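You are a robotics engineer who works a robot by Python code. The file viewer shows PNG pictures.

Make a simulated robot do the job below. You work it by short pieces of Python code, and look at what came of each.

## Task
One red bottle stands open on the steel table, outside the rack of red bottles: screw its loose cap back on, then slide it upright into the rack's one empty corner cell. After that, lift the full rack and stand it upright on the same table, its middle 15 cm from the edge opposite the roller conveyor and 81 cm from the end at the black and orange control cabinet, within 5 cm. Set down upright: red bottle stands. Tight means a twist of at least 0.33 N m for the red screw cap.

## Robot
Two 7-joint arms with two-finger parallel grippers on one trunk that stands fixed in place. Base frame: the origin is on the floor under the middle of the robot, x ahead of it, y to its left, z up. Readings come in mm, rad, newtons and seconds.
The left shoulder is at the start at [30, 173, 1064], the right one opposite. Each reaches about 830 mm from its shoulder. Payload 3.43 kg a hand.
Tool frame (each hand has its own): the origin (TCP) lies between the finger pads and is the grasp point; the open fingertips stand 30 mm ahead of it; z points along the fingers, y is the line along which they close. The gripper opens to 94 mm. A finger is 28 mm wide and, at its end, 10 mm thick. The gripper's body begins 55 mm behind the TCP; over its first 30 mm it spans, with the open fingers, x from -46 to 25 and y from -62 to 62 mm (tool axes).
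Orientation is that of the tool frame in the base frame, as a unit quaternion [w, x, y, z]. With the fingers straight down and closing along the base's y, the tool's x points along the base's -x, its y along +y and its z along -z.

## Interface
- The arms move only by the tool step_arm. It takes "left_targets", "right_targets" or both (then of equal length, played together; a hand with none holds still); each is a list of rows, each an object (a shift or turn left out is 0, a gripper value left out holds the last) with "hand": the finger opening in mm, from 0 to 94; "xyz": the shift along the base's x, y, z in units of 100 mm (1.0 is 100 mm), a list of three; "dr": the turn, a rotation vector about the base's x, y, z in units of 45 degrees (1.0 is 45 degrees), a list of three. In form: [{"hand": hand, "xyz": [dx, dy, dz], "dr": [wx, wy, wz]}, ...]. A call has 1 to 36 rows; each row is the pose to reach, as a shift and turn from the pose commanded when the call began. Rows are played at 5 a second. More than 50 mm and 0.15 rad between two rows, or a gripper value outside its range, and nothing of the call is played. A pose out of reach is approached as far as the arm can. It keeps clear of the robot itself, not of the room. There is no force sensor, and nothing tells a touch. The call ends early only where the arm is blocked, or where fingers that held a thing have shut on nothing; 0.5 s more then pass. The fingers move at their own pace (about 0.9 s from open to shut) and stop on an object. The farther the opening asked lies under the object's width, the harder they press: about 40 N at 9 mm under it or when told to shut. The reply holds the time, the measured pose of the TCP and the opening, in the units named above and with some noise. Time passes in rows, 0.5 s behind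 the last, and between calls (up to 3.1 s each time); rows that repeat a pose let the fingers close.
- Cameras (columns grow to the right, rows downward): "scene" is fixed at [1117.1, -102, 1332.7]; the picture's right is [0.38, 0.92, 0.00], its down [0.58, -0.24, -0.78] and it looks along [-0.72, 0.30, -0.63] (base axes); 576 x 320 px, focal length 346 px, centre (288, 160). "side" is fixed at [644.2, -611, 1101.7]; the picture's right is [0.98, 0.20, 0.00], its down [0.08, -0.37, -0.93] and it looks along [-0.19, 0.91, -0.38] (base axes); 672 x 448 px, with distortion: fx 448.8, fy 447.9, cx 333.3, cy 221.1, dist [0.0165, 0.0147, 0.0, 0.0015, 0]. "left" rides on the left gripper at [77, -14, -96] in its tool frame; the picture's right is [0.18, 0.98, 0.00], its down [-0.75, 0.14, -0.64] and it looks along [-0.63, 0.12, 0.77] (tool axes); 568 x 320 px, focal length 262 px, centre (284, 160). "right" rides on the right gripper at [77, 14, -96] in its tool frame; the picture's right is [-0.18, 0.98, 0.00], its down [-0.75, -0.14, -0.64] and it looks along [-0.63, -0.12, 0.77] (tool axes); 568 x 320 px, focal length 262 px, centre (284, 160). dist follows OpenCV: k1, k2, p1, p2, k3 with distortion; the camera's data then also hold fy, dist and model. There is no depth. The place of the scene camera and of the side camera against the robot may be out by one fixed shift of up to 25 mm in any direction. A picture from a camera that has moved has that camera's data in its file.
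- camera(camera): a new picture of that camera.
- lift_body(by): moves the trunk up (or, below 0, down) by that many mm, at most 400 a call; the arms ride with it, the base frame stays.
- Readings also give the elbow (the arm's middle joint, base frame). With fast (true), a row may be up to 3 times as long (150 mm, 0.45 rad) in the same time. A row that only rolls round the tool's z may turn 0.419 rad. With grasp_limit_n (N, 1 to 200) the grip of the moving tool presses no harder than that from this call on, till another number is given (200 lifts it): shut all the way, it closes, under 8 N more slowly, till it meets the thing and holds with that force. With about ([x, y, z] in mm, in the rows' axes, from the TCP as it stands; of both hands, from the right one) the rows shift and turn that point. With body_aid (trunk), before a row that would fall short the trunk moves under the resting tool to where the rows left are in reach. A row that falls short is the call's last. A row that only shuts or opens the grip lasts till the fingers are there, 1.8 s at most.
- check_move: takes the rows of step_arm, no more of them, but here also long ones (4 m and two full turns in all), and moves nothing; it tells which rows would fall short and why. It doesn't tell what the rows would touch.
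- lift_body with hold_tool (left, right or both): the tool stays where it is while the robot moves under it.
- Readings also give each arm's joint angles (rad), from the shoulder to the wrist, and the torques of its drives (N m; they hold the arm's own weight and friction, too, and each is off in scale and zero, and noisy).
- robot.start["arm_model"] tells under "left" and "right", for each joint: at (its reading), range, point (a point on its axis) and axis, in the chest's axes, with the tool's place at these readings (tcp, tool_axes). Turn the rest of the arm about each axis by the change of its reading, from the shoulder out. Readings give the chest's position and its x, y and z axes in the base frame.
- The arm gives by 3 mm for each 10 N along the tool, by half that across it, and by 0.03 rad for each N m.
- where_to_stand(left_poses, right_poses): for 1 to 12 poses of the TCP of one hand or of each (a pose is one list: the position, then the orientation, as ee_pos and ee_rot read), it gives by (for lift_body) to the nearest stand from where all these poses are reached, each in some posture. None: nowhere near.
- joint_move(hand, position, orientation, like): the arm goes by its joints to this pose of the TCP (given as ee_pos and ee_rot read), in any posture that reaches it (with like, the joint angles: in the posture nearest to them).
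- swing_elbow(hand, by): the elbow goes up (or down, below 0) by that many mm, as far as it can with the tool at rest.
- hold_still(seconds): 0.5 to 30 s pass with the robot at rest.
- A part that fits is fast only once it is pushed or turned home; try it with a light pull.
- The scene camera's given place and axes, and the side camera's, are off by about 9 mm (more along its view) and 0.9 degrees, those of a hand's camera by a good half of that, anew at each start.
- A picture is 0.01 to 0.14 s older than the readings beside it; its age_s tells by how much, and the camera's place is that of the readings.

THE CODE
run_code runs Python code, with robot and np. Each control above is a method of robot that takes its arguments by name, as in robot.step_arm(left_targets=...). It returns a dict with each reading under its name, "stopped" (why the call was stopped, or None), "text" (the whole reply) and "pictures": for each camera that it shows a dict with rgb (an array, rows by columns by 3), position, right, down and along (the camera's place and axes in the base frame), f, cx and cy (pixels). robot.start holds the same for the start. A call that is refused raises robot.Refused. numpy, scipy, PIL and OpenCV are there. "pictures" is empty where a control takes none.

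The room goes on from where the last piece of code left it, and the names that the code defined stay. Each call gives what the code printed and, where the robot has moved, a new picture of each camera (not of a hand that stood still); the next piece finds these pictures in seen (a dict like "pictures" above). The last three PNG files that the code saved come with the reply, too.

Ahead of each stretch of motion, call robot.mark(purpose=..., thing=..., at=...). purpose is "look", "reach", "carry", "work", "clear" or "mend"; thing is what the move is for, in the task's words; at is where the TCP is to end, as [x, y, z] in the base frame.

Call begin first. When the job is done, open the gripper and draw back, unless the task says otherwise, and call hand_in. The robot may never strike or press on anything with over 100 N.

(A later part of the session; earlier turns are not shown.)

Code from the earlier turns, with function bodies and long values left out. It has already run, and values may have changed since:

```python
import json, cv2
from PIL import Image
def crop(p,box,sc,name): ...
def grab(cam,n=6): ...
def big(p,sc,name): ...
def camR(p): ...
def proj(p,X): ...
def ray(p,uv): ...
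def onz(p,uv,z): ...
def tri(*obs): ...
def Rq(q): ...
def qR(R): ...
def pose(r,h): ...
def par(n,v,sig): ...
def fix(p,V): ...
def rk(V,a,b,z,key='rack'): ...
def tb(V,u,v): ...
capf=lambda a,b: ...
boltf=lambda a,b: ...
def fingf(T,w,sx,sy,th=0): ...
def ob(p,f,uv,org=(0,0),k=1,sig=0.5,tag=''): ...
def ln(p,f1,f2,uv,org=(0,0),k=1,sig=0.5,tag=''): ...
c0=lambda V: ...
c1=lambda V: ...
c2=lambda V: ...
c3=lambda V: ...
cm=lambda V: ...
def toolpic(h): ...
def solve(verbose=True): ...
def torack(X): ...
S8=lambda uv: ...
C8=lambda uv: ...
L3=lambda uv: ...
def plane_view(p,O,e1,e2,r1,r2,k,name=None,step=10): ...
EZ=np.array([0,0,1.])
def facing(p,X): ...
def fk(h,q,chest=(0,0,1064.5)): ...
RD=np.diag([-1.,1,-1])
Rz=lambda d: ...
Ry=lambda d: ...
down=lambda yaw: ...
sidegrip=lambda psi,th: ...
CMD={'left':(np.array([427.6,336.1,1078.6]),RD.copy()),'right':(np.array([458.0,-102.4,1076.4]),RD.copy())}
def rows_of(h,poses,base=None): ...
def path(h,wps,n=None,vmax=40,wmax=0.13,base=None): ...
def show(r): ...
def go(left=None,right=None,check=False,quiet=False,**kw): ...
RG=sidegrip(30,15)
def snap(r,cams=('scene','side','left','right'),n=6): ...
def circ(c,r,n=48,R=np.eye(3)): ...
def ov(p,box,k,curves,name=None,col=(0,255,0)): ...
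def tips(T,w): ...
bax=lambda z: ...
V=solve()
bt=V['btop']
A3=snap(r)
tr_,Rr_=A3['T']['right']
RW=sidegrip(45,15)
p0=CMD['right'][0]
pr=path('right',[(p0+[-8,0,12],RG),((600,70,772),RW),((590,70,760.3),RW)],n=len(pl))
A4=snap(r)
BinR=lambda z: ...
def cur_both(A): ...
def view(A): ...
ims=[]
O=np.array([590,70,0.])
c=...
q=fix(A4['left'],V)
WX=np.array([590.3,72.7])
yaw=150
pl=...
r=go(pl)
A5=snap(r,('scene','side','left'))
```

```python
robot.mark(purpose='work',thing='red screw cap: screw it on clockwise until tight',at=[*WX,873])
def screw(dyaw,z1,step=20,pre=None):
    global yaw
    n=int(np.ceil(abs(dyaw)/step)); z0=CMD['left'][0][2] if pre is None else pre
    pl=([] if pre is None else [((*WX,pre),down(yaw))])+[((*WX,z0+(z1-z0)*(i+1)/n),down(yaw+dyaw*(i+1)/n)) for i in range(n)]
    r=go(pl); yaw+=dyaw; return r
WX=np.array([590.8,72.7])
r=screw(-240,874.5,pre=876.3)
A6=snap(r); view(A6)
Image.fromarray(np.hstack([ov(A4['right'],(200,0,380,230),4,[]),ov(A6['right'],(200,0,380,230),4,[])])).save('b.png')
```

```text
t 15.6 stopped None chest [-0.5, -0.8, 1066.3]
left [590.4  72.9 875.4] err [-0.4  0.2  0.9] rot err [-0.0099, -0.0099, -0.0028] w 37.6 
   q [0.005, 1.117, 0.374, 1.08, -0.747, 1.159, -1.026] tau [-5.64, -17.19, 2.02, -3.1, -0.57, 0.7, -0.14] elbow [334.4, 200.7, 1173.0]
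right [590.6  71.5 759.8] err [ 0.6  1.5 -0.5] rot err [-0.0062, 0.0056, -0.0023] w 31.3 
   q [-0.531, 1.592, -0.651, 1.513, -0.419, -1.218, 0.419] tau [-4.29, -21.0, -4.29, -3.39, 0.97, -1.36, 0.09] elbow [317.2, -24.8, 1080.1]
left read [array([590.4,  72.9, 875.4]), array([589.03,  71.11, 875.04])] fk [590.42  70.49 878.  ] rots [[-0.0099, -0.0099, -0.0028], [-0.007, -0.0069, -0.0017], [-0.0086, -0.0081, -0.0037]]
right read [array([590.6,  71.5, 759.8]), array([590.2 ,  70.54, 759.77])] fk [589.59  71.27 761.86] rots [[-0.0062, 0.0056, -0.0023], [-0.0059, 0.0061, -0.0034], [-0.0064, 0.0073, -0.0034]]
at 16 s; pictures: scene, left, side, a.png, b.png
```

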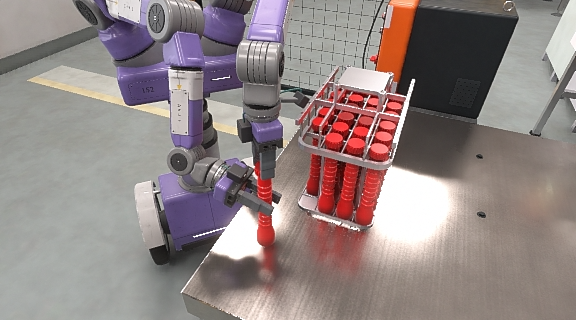

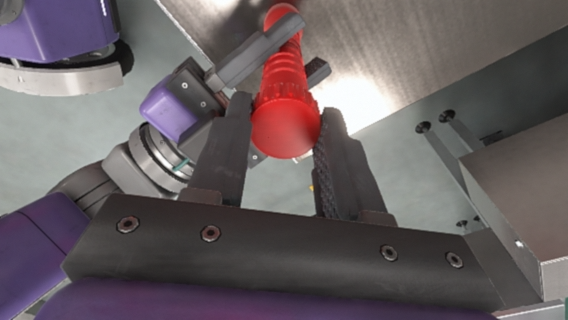

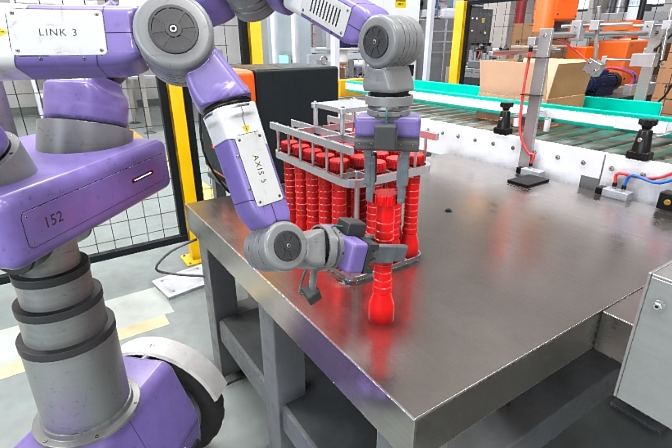

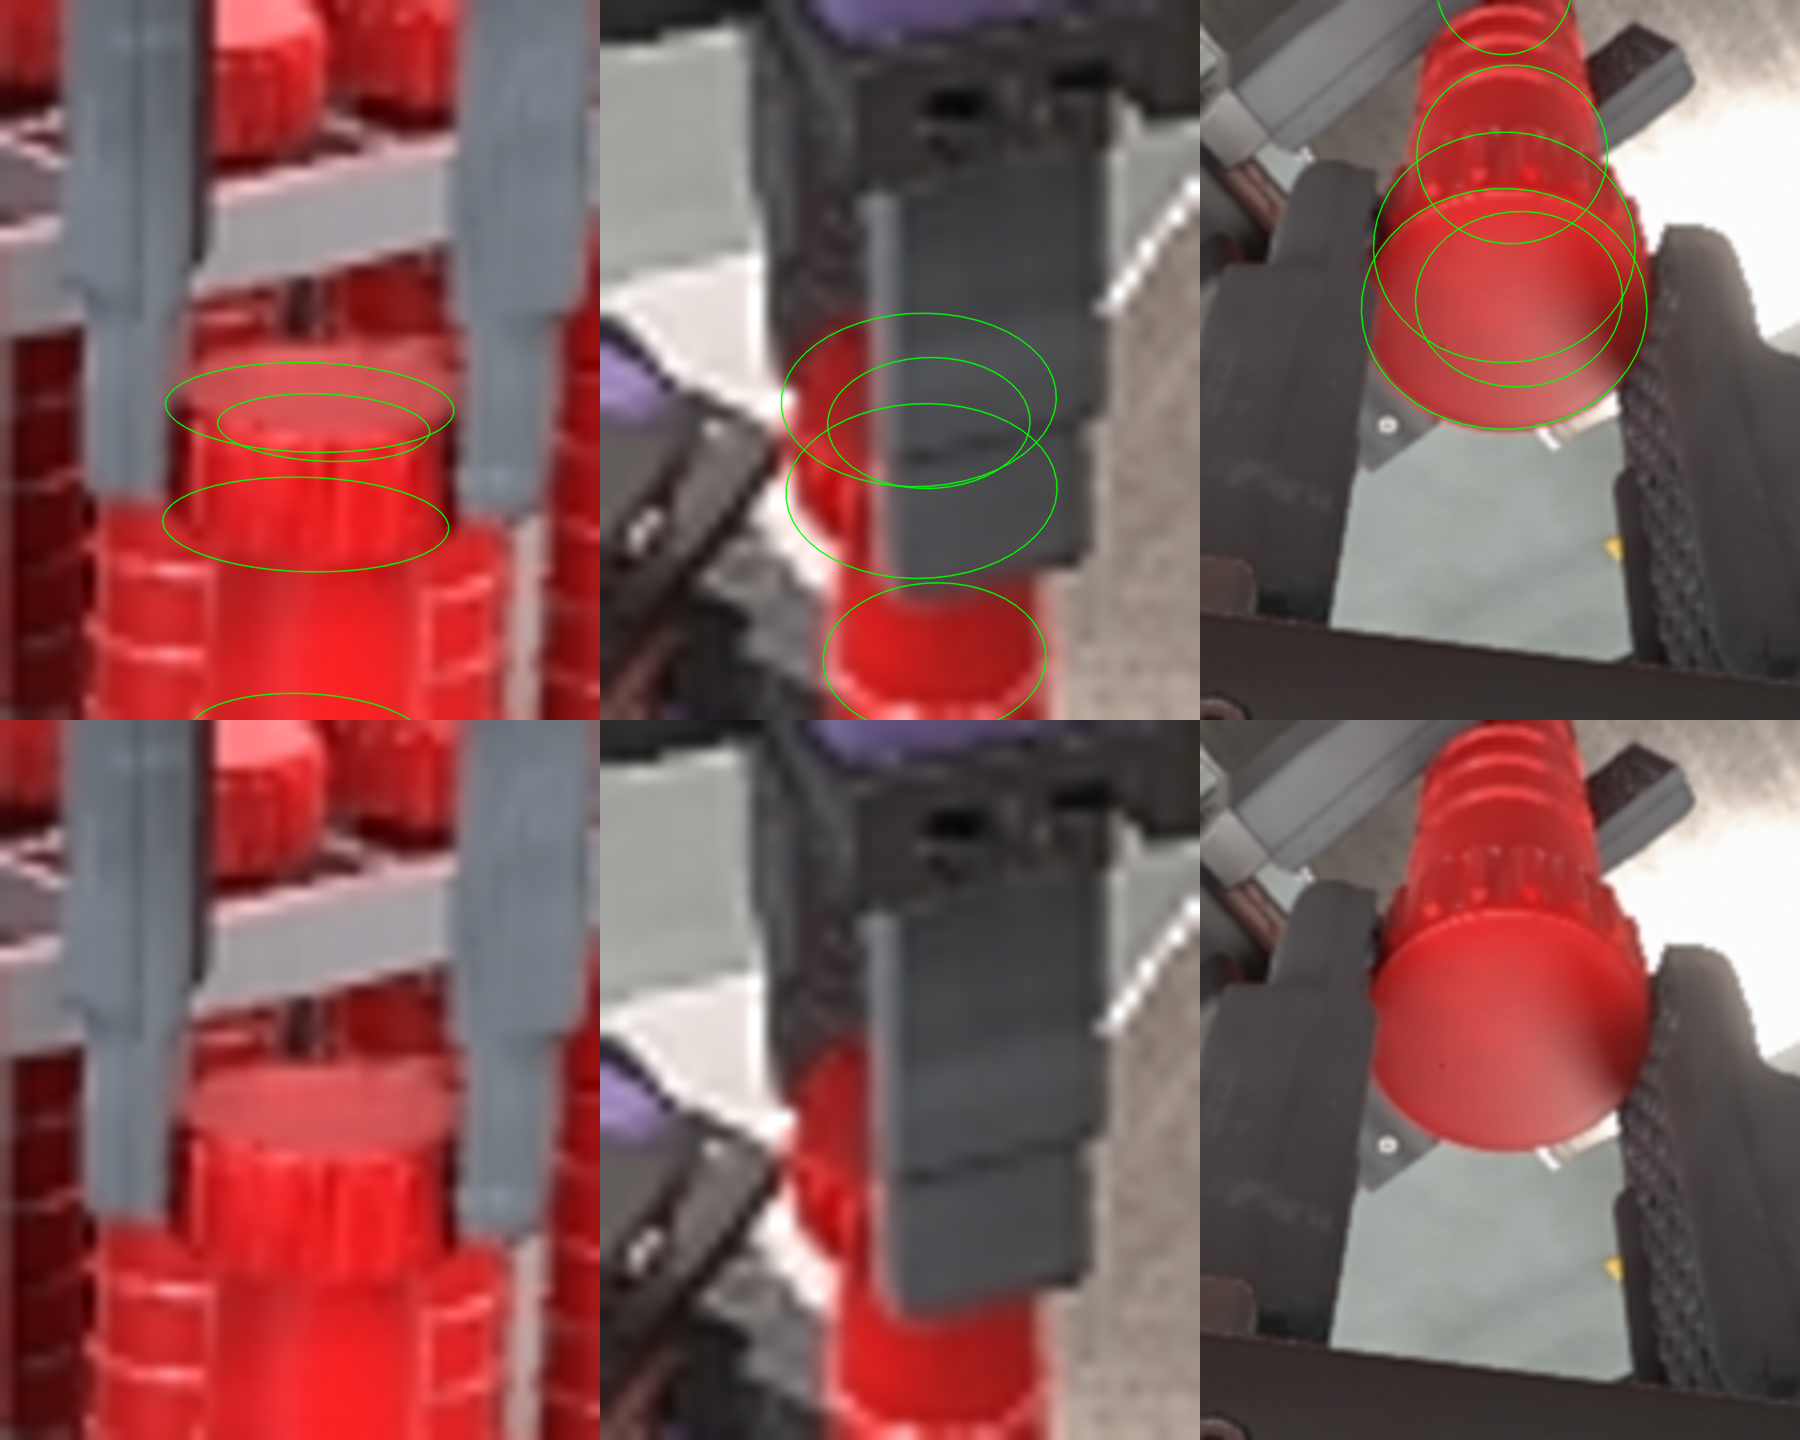

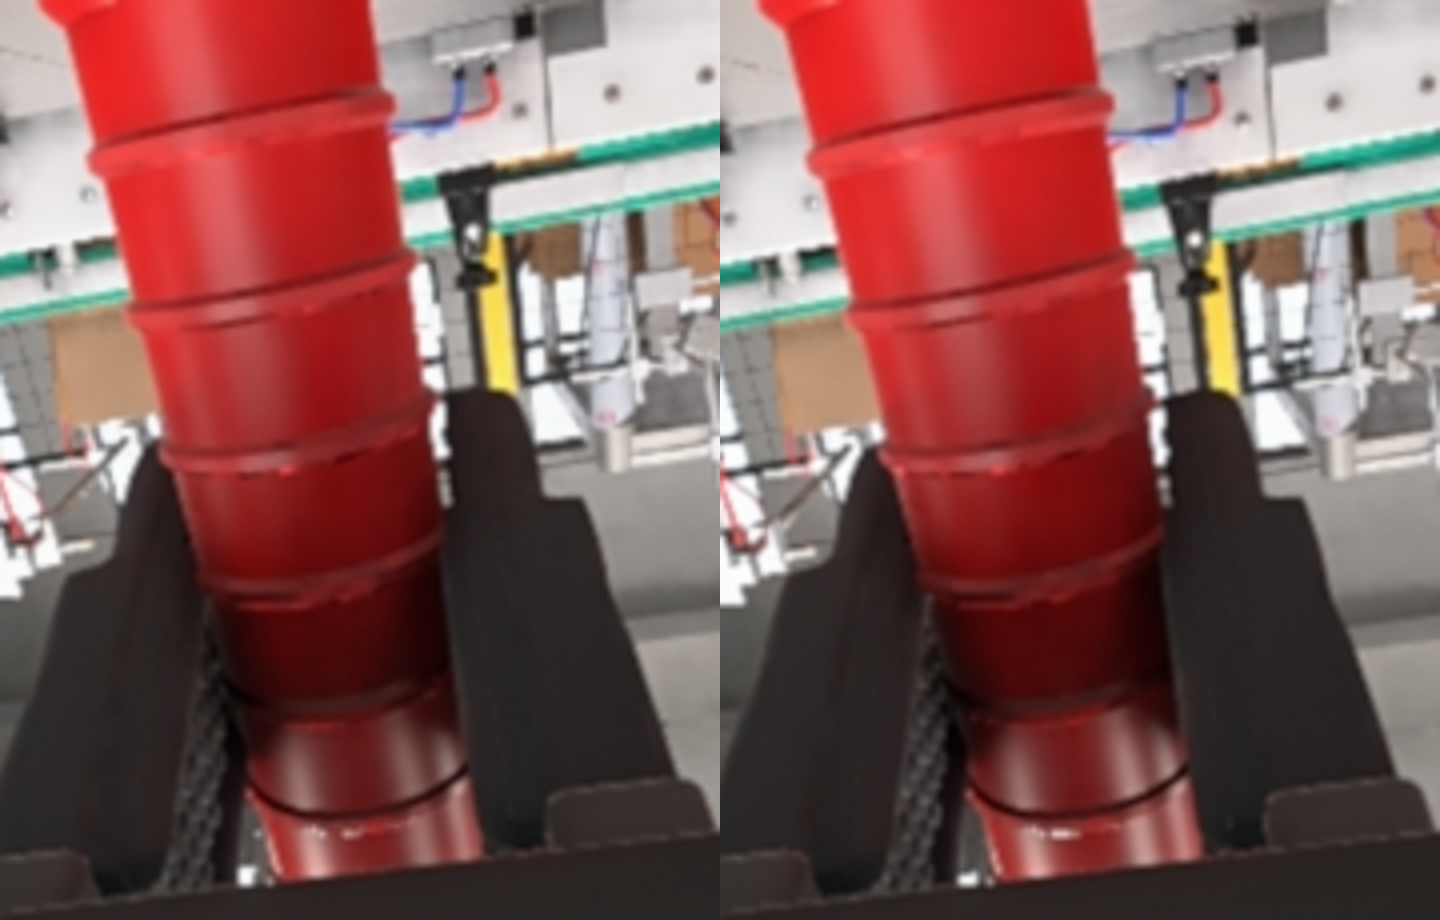

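```python
WX=np.array([590.1,72.0])
for z in(874.3,874.0,873.7):
    r=screw(-35,z,step=18)
    if r['stopped'] or r['left_joint torques'][6]<-0.45 or r['left_joint angles'][6]<-2.35: break
print(yaw)
A7=snap(r); view(A7)
```

```text
t 16.6 stopped None chest [-0.4, -0.7, 1066.2]
left [589.8  70.4 874.6] err [-0.3 -1.6  0.3] rot err [-0.0052, -0.0072, -0.004] w 37.6 
   q [0.042, 1.134, 0.457, 1.082, -0.827, 1.189, -1.6] tau [-5.27, -17.35, 3.05, -3.0, -0.33, 0.58, -0.03] elbow [334.9, 208.5, 1167.2]
right [590.8  71.2 759.5] err [ 0.8  1.2 -0.8] rot err [-0.001, 0.0077, -0.003] w 31.3 
   q [-0.527, 1.593, -0.651, 1.51, -0.421, -1.223, 0.421] tau [-5.51, -21.21, -3.87, -3.31, 0.75, -1.41, -0.07] elbow [321.2, -27.0, 1083.0]
t 17.4 stopped None chest [-0.4, -0.6, 1066.2]
left [591.   71.1 874.4] err [ 0.9 -0.9  0.4] rot err [-0.0052, -0.005, -0.0013] w 37.6 
   q [0.08, 1.148, 0.536, 1.087, -0.899, 1.216, -2.182] tau [-5.76, -17.31, 3.62, -2.63, -0.49, 0.46, -0.08] elbow [338.3, 216.3, 1159.6]
right [590.7  71.6 759.8] err [ 0.7  1.6 -0.5] rot err [0.0012, 0.0056, -0.0043] w 31.3 
   q [-0.525, 1.593, -0.649, 1.51, -0.419, -1.225, 0.421] tau [-4.79, -20.74, -3.61, -3.19, 0.79, -1.4, -0.13] elbow [321.2, -27.0, 1083.0]
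t 18.3 stopped None chest [-0.5, -0.7, 1066.6]
left [591.2  70.9 874.4] err [ 1.1 -1.1  0.7] rot err [-0.002, 0.0003, 0.0111] w 37.6 
   q [0.122, 1.18, 0.641, 1.079, -0.995, 1.265, -2.751] tau [-7.18, -16.64, 4.72, -2.9, -0.4, 0.09, -0.46] elbow [338.4, 224.6, 1150.8]
right [590.7  70.5 760.5] err [0.7 0.5 0.2] rot err [0.0052, 0.0035, -0.0159] w 31.3 
   q [-0.527, 1.593, -0.646, 1.513, -0.407, -1.223, 0.417] tau [-6.03, -19.87, -2.92, -3.37, 0.14, -1.52, -0.28] elbow [321.2, -27.0, 1083.0]
-195
left read [array([591.2,  70.9, 874.4]), array([590.24,  72.41, 875.48])] fk [589.78  70.23 877.37] rots [[-0.002, 0.0003, 0.0111], [-0.0025, -0.0052, 0.0109], [-0.0043, -0.0051, 0.0093]]
right read [array([590.7,  70.5, 760.5]), array([591.2 ,  69.92, 761.36])] fk [590.4   70.15 762.32] rots [[0.0052, 0.0035, -0.0159], [0.0061, 0.0043, -0.0149], [0.0037, 0.0054, -0.0147]]
at 18 s; pictures: scene, left, side, a.png
```

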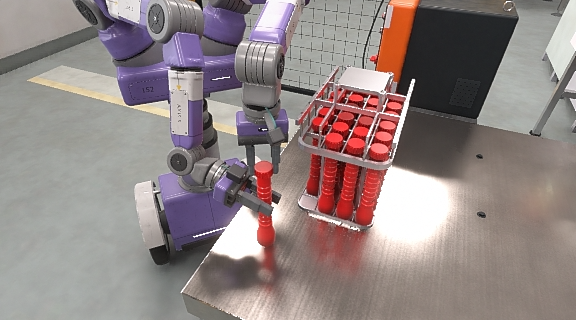

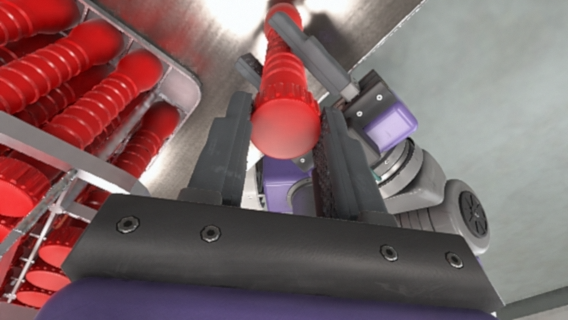

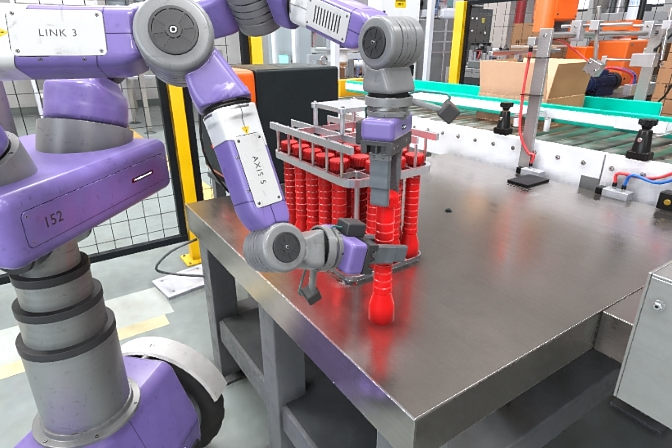

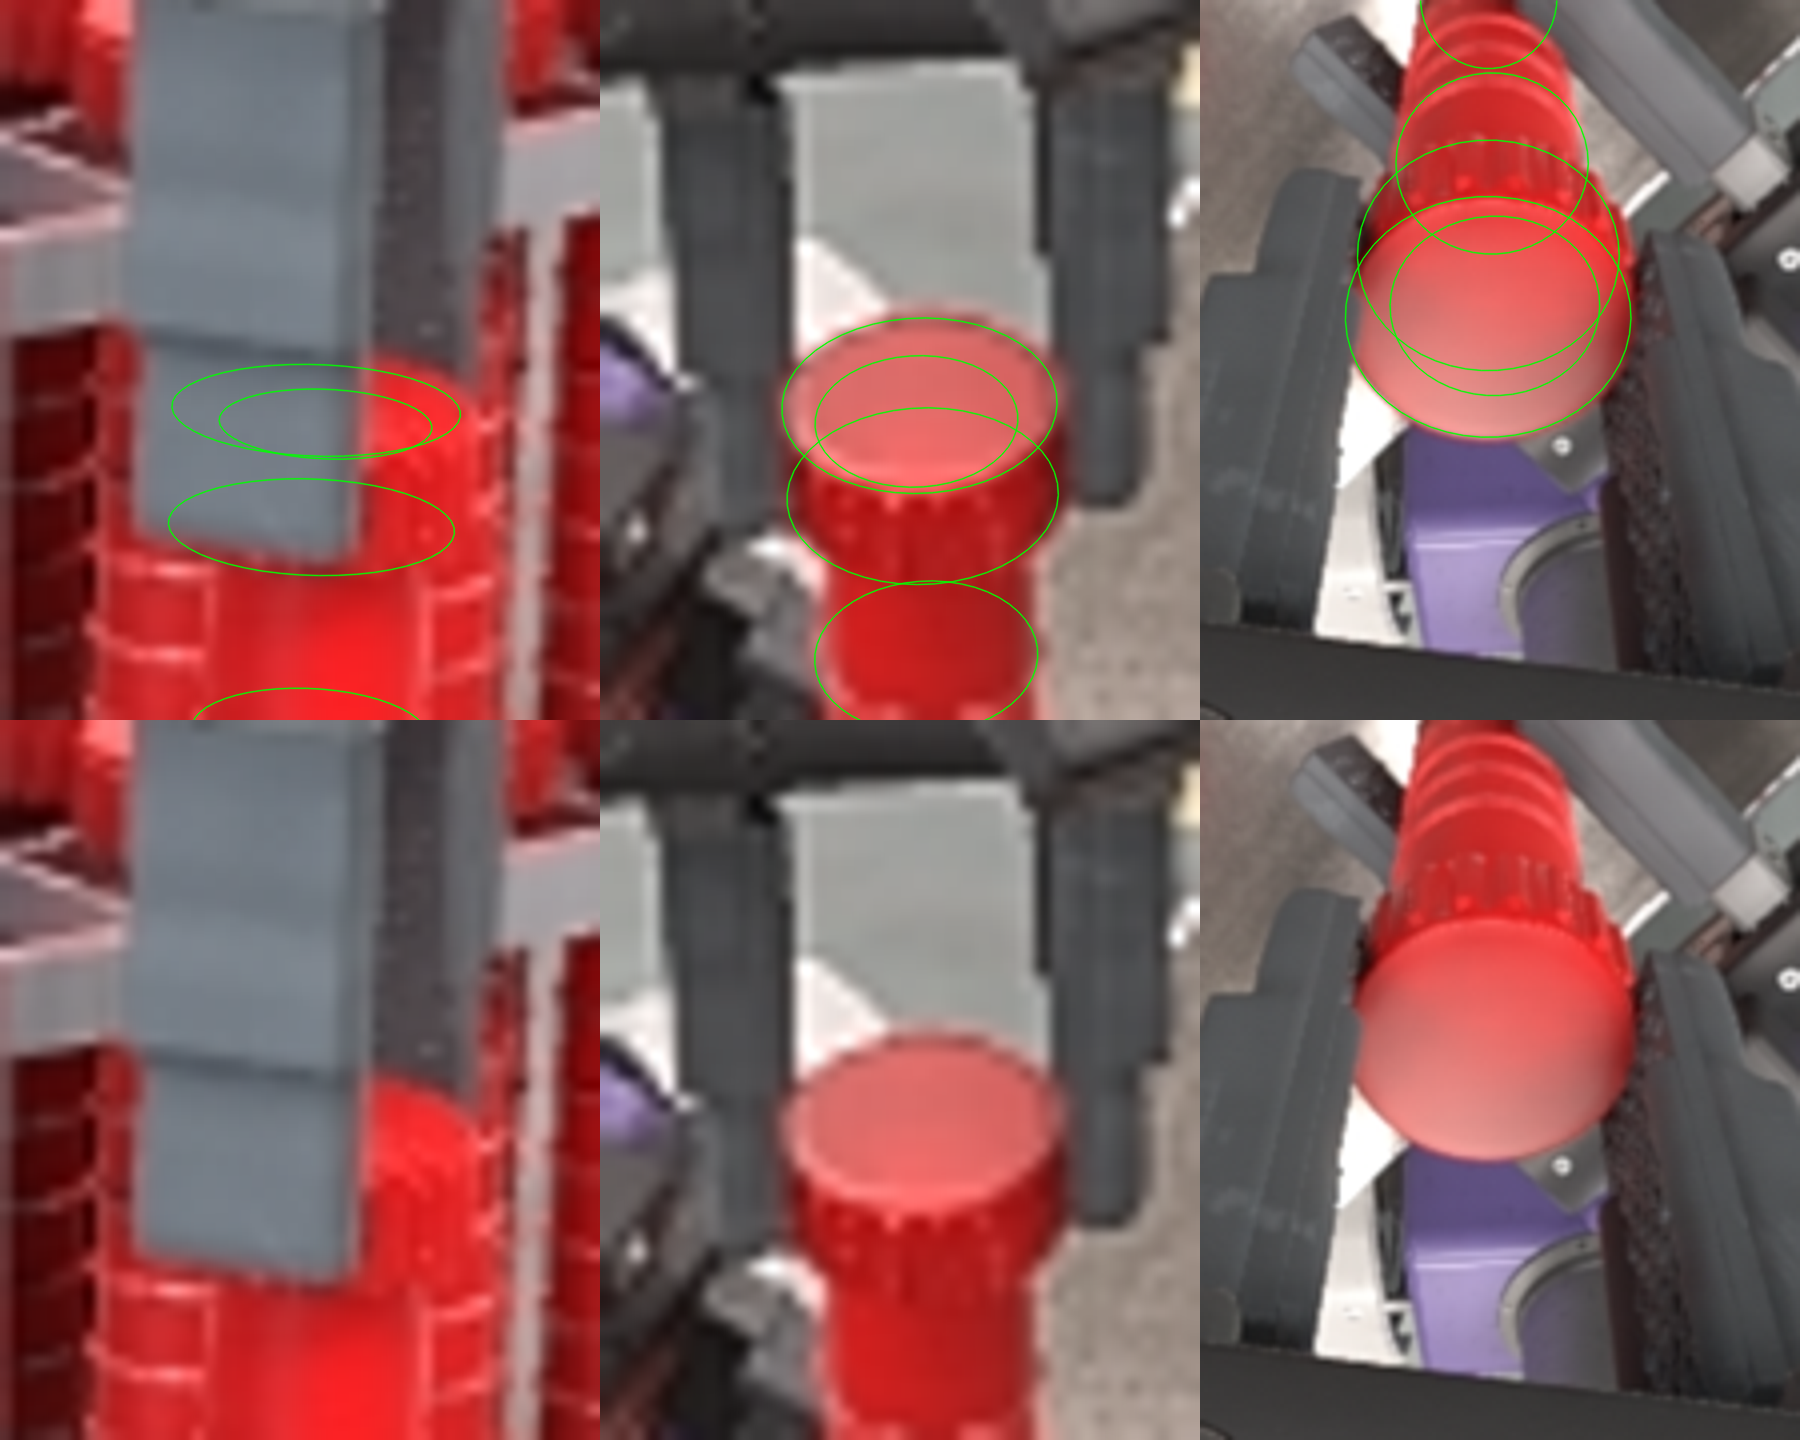

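```python
r=screw(-10,873.7,step=5)
A8=snap(r)
Image.fromarray(np.hstack([ov(A['left'],(235,60,335,170),6,[]) for A in(A6,A7,A8)])).save('a.png')
Image.fromarray(np.hstack([ov(A['right'],(210,0,350,230),4,[]) for A in(A6,A7,A8)])).save('b.png')
```

```text
t 19.1 stopped None chest [-0.6, -0.6, 1066.6]
left [589.5  72.3 874.3] err [-0.6  0.3  0.6] rot err [-0.0052, -0.005, 0.0192] w 37.6 
   q [0.134, 1.178, 0.656, 1.096, -1.012, 1.264, -2.906] tau [-6.89, -16.29, 4.72, -1.84, -0.43, 0.29, -0.68] elbow [337.2, 226.8, 1147.6]
right [590.   70.6 759.7] err [ 0.   0.6 -0.6] rot err [0.0025, -0.0024, -0.0196] w 31.3 
   q [-0.529, 1.595, -0.644, 1.517, -0.394, -1.227, 0.407] tau [-5.9, -20.6, -3.37, -3.66, 0.2, -1.49, -0.15] elbow [317.3, -25.2, 1079.7]
left read [array([589.5,  72.3, 874.3]), array([588.01,  72.24, 875.34])] fk [588.06  71.48 876.72] rots [[-0.0052, -0.005, 0.0192], [-0.0046, -0.0089, 0.0181], [-0.0034, -0.0072, 0.0173]]
right read [array([590. ,  70.6, 759.7]), array([589.22,  70.24, 760.69])] fk [589.79  70.02 762.04] rots [[0.0025, -0.0024, -0.0196], [0.0039, -0.0022, -0.0214], [0.0031, -0.001, -0.0211]]
at 19 s; pictures: scene, left, side, a.png, b.png
```

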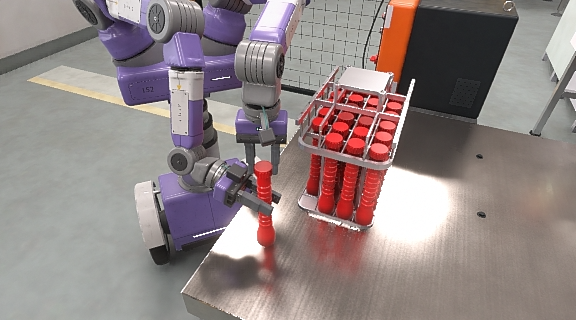

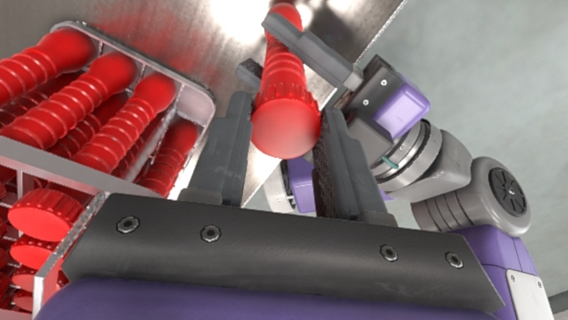

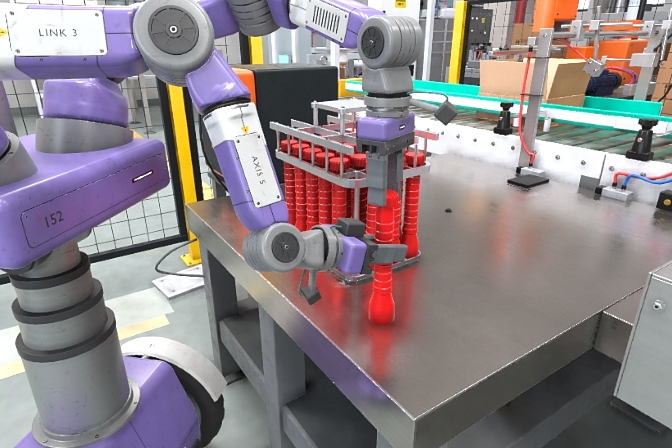

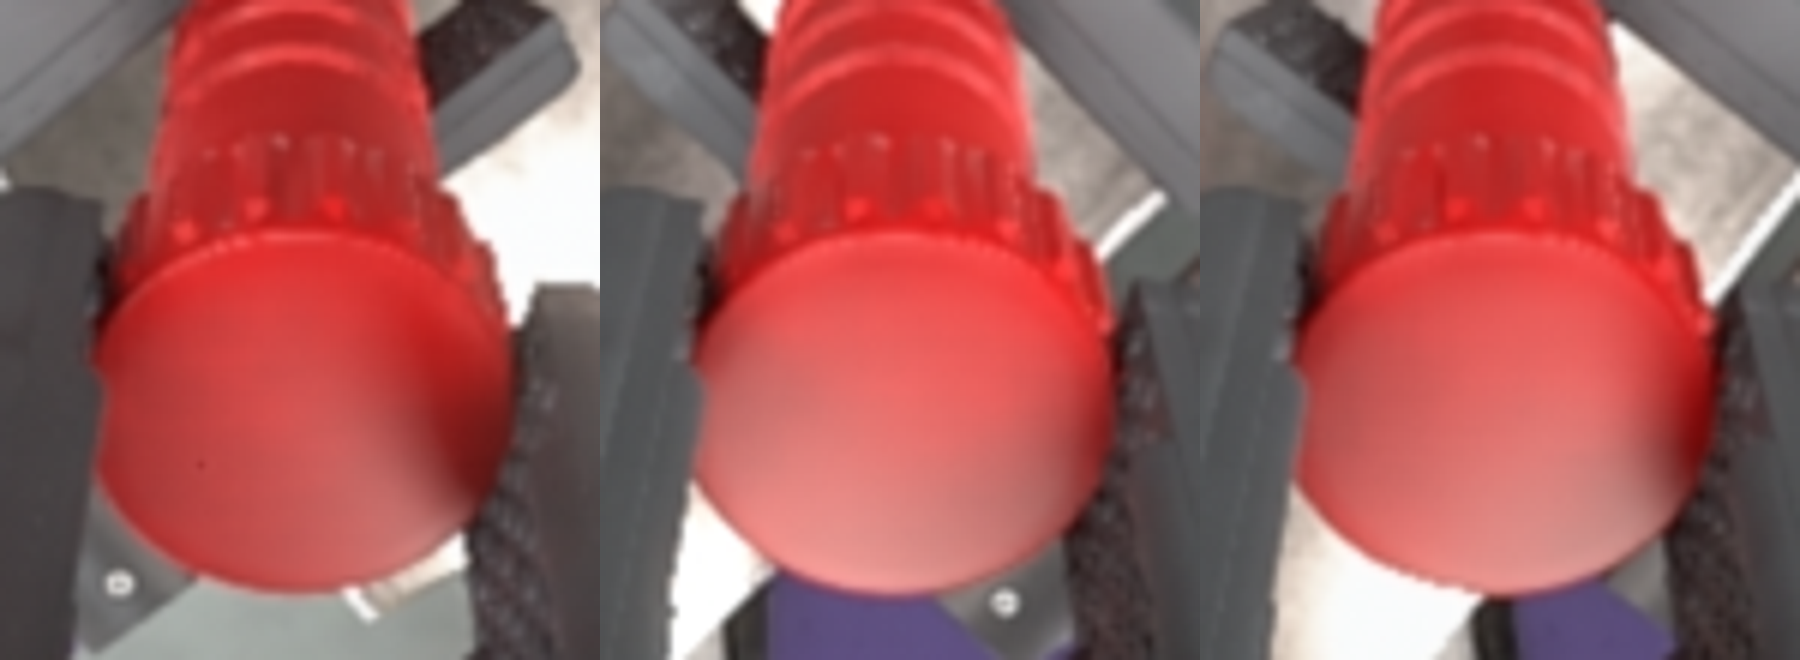

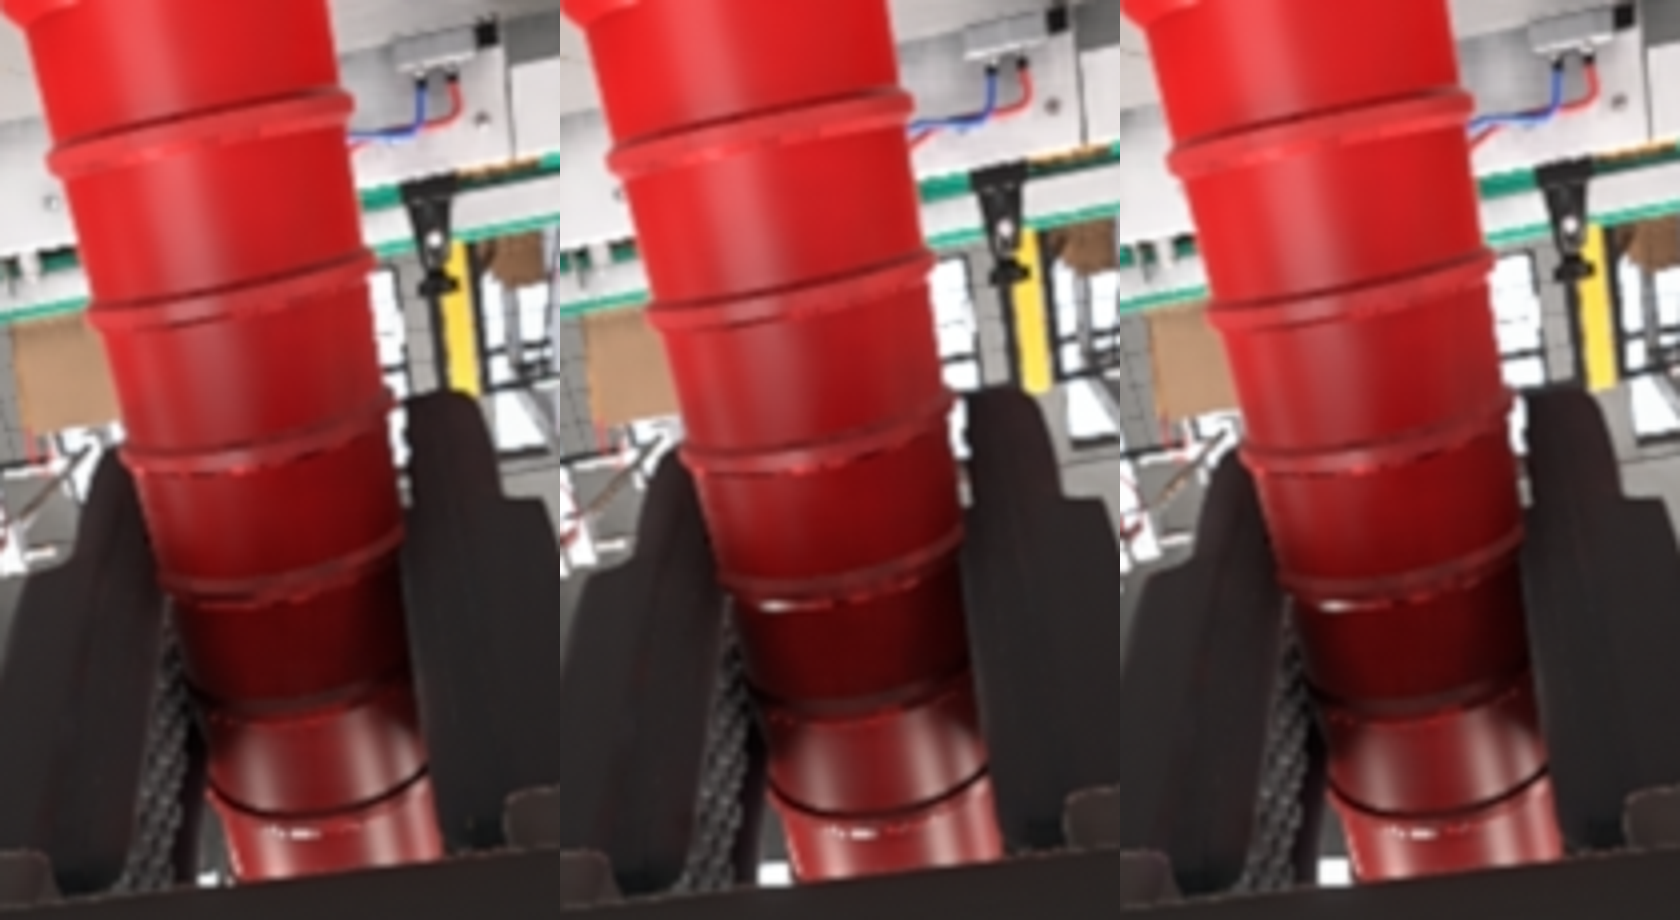

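```python
t=V['rack'][2]; EA=np.array([np.cos(t),np.sin(t),0]); EB=np.array([-np.sin(t),np.cos(t),0]); TH=np.degrees(t)
CELL=rk(V,130,-77.9,0); print(CELL,TH,tb(V,810,150))
RI=down(TH-90)
def railgrip(tilt): return Rz(TH)@Ry(-tilt)@RD
p0=CMD['right'][0]
prB=path('right',[(p0-RW[:,2]*90,RW,64),((440,-80,900),Rz(20)@railgrip(15),40)])
pr=[(p0,RW,64)]+prB
plB=path('left',[((585,75,930),down(-195)),((535,115,1150),down(-150)),(CELL+[0,0,1178],RI)],vmax=32)
print(len(pr),len(plB))
hold=(CMD['left'][0],CMD['left'][1]); pl=[hold]*4+plB
pr=[(p0,RW,64)]+path('right',[(p0-RW[:,2]*90,RW,64),((440,-80,900),Rz(20)@railgrip(15),40)],n=len(pl)-1)
for a,b in zip(pl,pr): print(torack(a[0])-[0,0,256],a[0],b[0],b[2])
c=go(pl,pr,check=True)
```

```text
[519.04 220.38   0.  ] -45.12762860438746 [625.8   97.46 619.93]
18 15
[ 285.29 -132.22  617.7 ] [590.1  72.  873.7] [590.   70.  760.3] 64
[ 285.29 -132.22  617.7 ] [590.1  72.  873.7] [580.68  60.68 763.42] 64
[ 285.29 -132.22  617.7 ] [590.1  72.  873.7] [561.58  41.58 769.64] 64
[ 285.29 -132.22  617.7 ] [590.1  72.  873.7] [536.86  16.86 778.89] 64
[ 284.55 -132.48  627.86] [589.4   72.34 883.86] [522.86   2.86 787.93] 40
[ 282.69 -132.98  648.14] [587.73  73.3  904.14] [511.57  -8.43 796.89] 40
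[ 278.97 -133.87  678.26] [584.47  75.32 934.26] [500.95 -19.05 805.82] 40
[ 273.79 -135.43  710.5 ] [579.71  77.88 966.5 ] [491.04 -28.96 814.71] 40
[ 267.15 -137.6   745.05] [ 573.49   81.06 1001.05] [481.88 -38.12 823.54] 40
[ 259.26 -139.94  780.11] [ 566.27   85.01 1036.11] [473.52 -46.48 832.32] 40
[ 250.36 -141.99  813.85] [ 558.54   89.86 1069.85] [465.99 -54.01 841.04] 40
[ 240.69 -143.31  844.45] [ 550.78   95.78 1100.45] [459.34 -60.66 849.7 ] 40
[ 230.49 -143.47  870.09] [ 543.47  102.9  1126.09] [453.6  -66.4  858.28] 40
[ 219.98 -142.01  888.96] [ 537.09  111.38 1144.96] [448.81 -71.19 866.79] 40
[ 207.29 -136.72  900.98] [ 531.88  124.11 1156.98] [445.02 -74.98 875.23] 40
[ 186.   -122.15  911.16] [ 527.19  149.47 1167.16] [442.26 -77.74 883.58] 40
[ 158.99 -101.29  918.66] [ 522.91  183.33 1174.66] [440.57 -79.43 891.84] 40
[139.65 -85.74 921.44] [ 520.29  208.   1177.44] [440.06 -79.94 897.29] 40
[130.  -77.9 922. ] [ 519.04  220.38 1178.  ] [440. -80. 900.] 40
every row is in reach
at 19 s; pictures: scene, side
```

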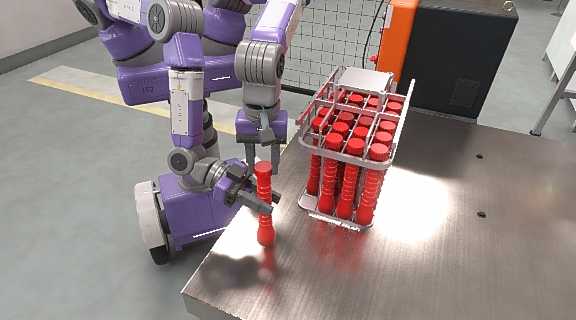

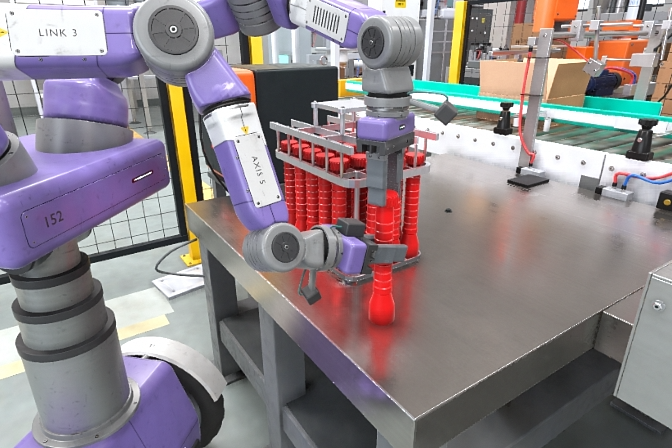

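```python
pb=p0-RW[:,2]*90
robot.mark(purpose='clear',thing='red bottle (right hand lets go)',at=pb.tolist())
r=go(right=[(p0,RW,64)]+path('right',[(pb,RW,64)]))
assert not r['stopped'] and 36<r['left_width']<39
pl=path('left',[((585,75,930),down(-195)),((535,115,1153),down(-150)),(CELL+[0,0,1175],RI)],vmax=29)
pr=path('right',[((440,-80,900),Rz(20)@railgrip(15),40)],n=len(pl))
robot.mark(purpose='carry',thing="red bottle to the rack's empty corner cell",at=(CELL+[0,0,1175]).tolist())
r=go(pl,pr)
A9=snap(r)
def rackcurves(key='rack'):
    k=lambda a,b,z:rk(V,a,b,z,key); c=[]
    for b0,b1 in((-111,-103),(-54,-50),(50,54),(103,111)): c.append(np.array([k(-161,b0,904),k(161,b0,904),k(161,b1,904),k(-161,b1,904),k(-161,b0,904)]))
    c.append(np.array([k(105.5,-103,839),k(155,-103,839),k(155,-53.5,839),k(105.5,-53.5,839),k(105.5,-103,839)]))
    for a,b in((78,-78),(78,-26),(130,-26)): c.append(circ(k(a,b,859),19))
    return c
def botcurves(A):
    t,R=A['T']['left']; return [circ(t+R@[0,0,z],rr,R=R) for z,rr in((20,19),(66,15.5),(189,16.5),(234,22.5),(256,17))]
def view2(A,zc):
    cur=rackcurves()+botcurves(A); ims=[]
    for c,k,hw,hh in(('side',8,35,45),('scene',10,28,36),('left',6,55,60)):
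        u,v=proj(fix(A[c],V),CELL+[0,0,zc])[0].astype(int); v=max(v,hh); box=(u-hw,v-hh,u+hw,v+hh)
        ims.append(np.vstack([ov(A[c],box,k,cur),ov(A[c],box,k,[])]))
    Image.fromarray(np.hstack(ims)).save('a.png')
view2(A9,905)
```

```text
t 21.4 stopped None chest [0.4, 0.4, 1063.8]
left [589.8  72.3 874.1] err [-0.3  0.3  0.4] rot err [0.0028, 0.0035, -0.0032] w 37.6 
   q [0.127, 1.185, 0.656, 1.077, -1.009, 1.283, -2.932] tau [-7.12, -17.92, 5.44, -3.13, -0.01, 0.02, -0.06] elbow [340.2, 224.3, 1147.0]
right [528.8   9.6 783.8] err [0.27 1.07 0.21] rot err [0.0028, -0.0015, -0.0031] w 64.1 
   q [-0.534, 1.487, -0.707, 1.866, -0.469, -1.494, 0.346] tau [-4.47, -16.91, -3.26, -1.32, 0.25, -1.09, 0.17] elbow [319.9, -39.5, 1111.0]
t 25.1 stopped None chest [-0.4, -0.4, 1064.5]
left [ 519.2  220.7 1175.8] err [0.16 0.32 0.8 ] rot err [0.0, 0.0, -0.0036] w 37.6 
   q [0.173, 0.599, 0.606, 0.951, -0.665, 1.772, -2.101] tau [-6.54, -14.24, 3.8, -4.09, -0.12, 0.03, -0.02] elbow [236.1, 272.5, 1291.2]
right [439.5 -79.9 900.3] err [-0.5  0.1  0.3] rot err [-0.0032, 0.0054, -0.0076] w 40.4 
   q [-0.894, 0.761, -0.714, 2.053, -0.11, 0.393, 0.853] tau [-3.75, -11.81, -1.41, -3.8, -0.05, 0.01, 0.08] elbow [200.1, -86.5, 1325.1]
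left read [array([ 519.2,  220.7, 1175.8]), array([ 516.82,  219.75, 1175.71])] fk [ 517.95  220.32 1176.01] rots [[0.0, 0.0, -0.0036], [-0.0018, -0.0002, -0.0017], [-0.0036, -0.0003, -0.003]]
right read [array([439.5, -79.9, 900.3]), array([441.56, -80.34, 900.18])] fk [439.22 -80.06 900.19] rots [[-0.0032, 0.0054, -0.0076], [-0.0016, 0.0049, -0.005], [-0.0008, 0.0045, -0.005]]
at 25 s; pictures: scene, right, left, side, a.png
```

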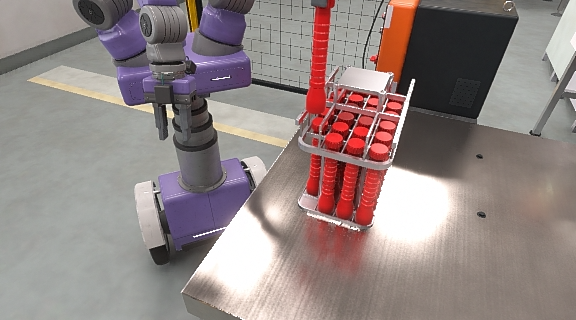

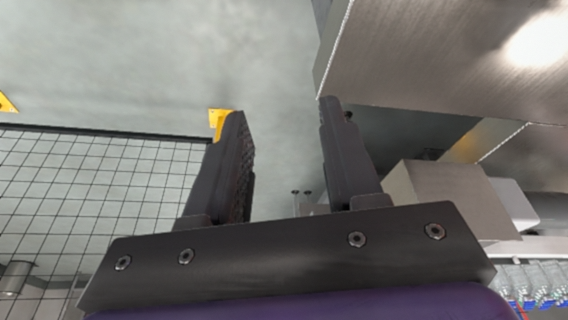

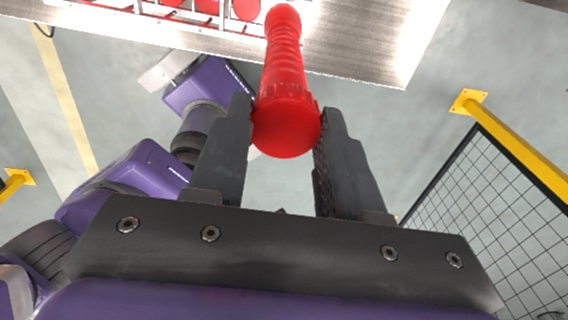

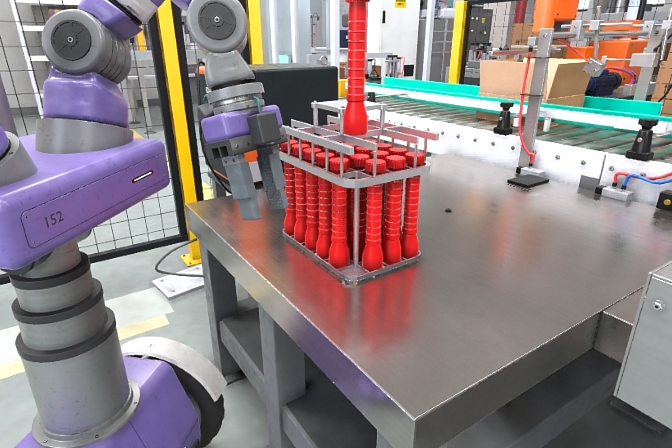

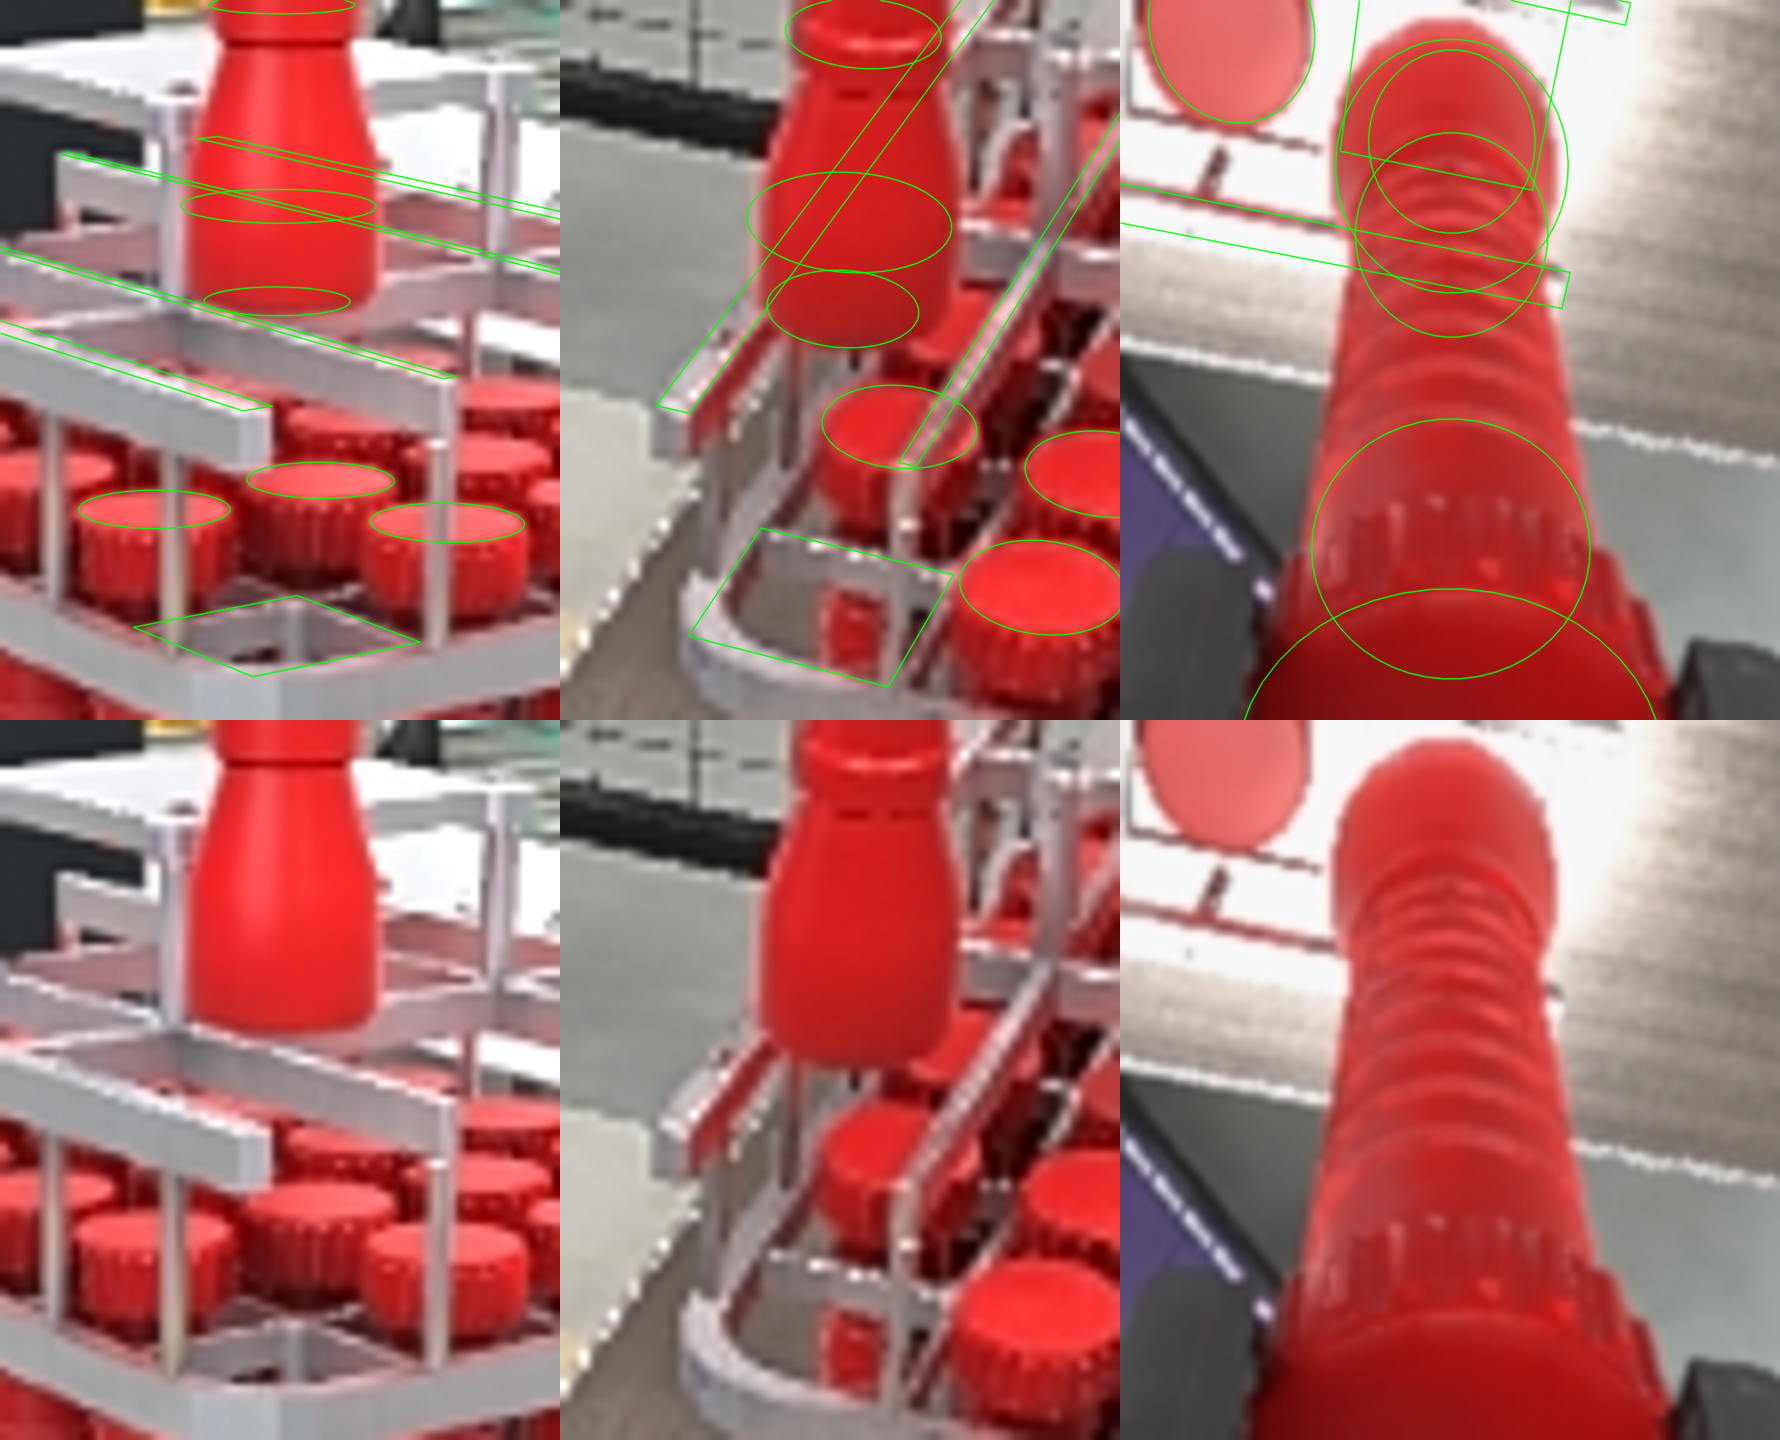

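```python
def redness(p):
    im=p['rgb'].astype(np.float32); return (im[...,0]-im[...,1])/(im[...,0]+im[...,1]+20)
def edges(p,X,half=35):
    q=fix(p,V); e=facing(q,X); ss=np.arange(-half,half,.1); uv=(proj(q,np.array(X)+ss[:,None]*e)-.5).astype(np.float32)
    im=p['rgb'].astype(np.float32); d=im[...,0]-im[...,1]
    v=cv2.remap(d,uv[None,:,0],uv[None,:,1],cv2.INTER_LINEAR)[0]; m=len(ss)//2; th=v[m-50:m+50].mean()/2
    i=m
    while i>0 and v[i]>th:i-=1
    j=m
    while j<len(ss)-1 and v[j]>th:j+=1
    return e,(ss[i]+ss[j])/2,ss[j]-ss[i]
def axis_at(A,z,C=None):
    X=(CELL if C is None else C)+[0,0,z]; o=[edges(A[c],X) for c in('side','scene')]
    d=np.linalg.solve([x[0][:2] for x in o],[x[1] for x in o]); print(z,torack(X+[*d,0]),'widths',[round(x[2],1) for x in o])
for z in(930,936,942,948,960,975,1000,1040,1080,1110): axis_at(A9,z)
Image.fromarray(np.hstack([plane_view(fix(A9[c],V),rk(V,161,0,0),EB,EZ,(-125,-40),(820,920),8,step=5) for c in('side','scene')])).save('a.png')
```

```text
930 [128.02 -75.63 930.  ] widths [np.float64(45.5), np.float64(45.7)]
936 [128.46 -76.38 936.  ] widths [np.float64(45.0), np.float64(43.8)]
942 [128.99 -76.59 942.  ] widths [np.float64(45.1), np.float64(43.3)]
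948 [127.54 -76.45 948.  ] widths [np.float64(43.8), np.float64(44.0)]
960 [127.56 -77.02 960.  ] widths [np.float64(39.3), np.float64(40.7)]
975 [127.94 -76.44 975.  ] widths [np.float64(29.9), np.float64(31.8)]
1000 [ 128.3   -76.64 1000.  ] widths [np.float64(29.0), np.float64(29.4)]
1040 [ 128.8  -76.7 1040. ] widths [np.float64(29.5), np.float64(29.2)]
1080 [ 129.16  -76.53 1080.  ] widths [np.float64(30.8), np.float64(30.3)]
1110 [ 128.9  -76.4 1110. ] widths [np.float64(31.5), np.float64(30.1)]
at 25 s; pictures: a.png
```

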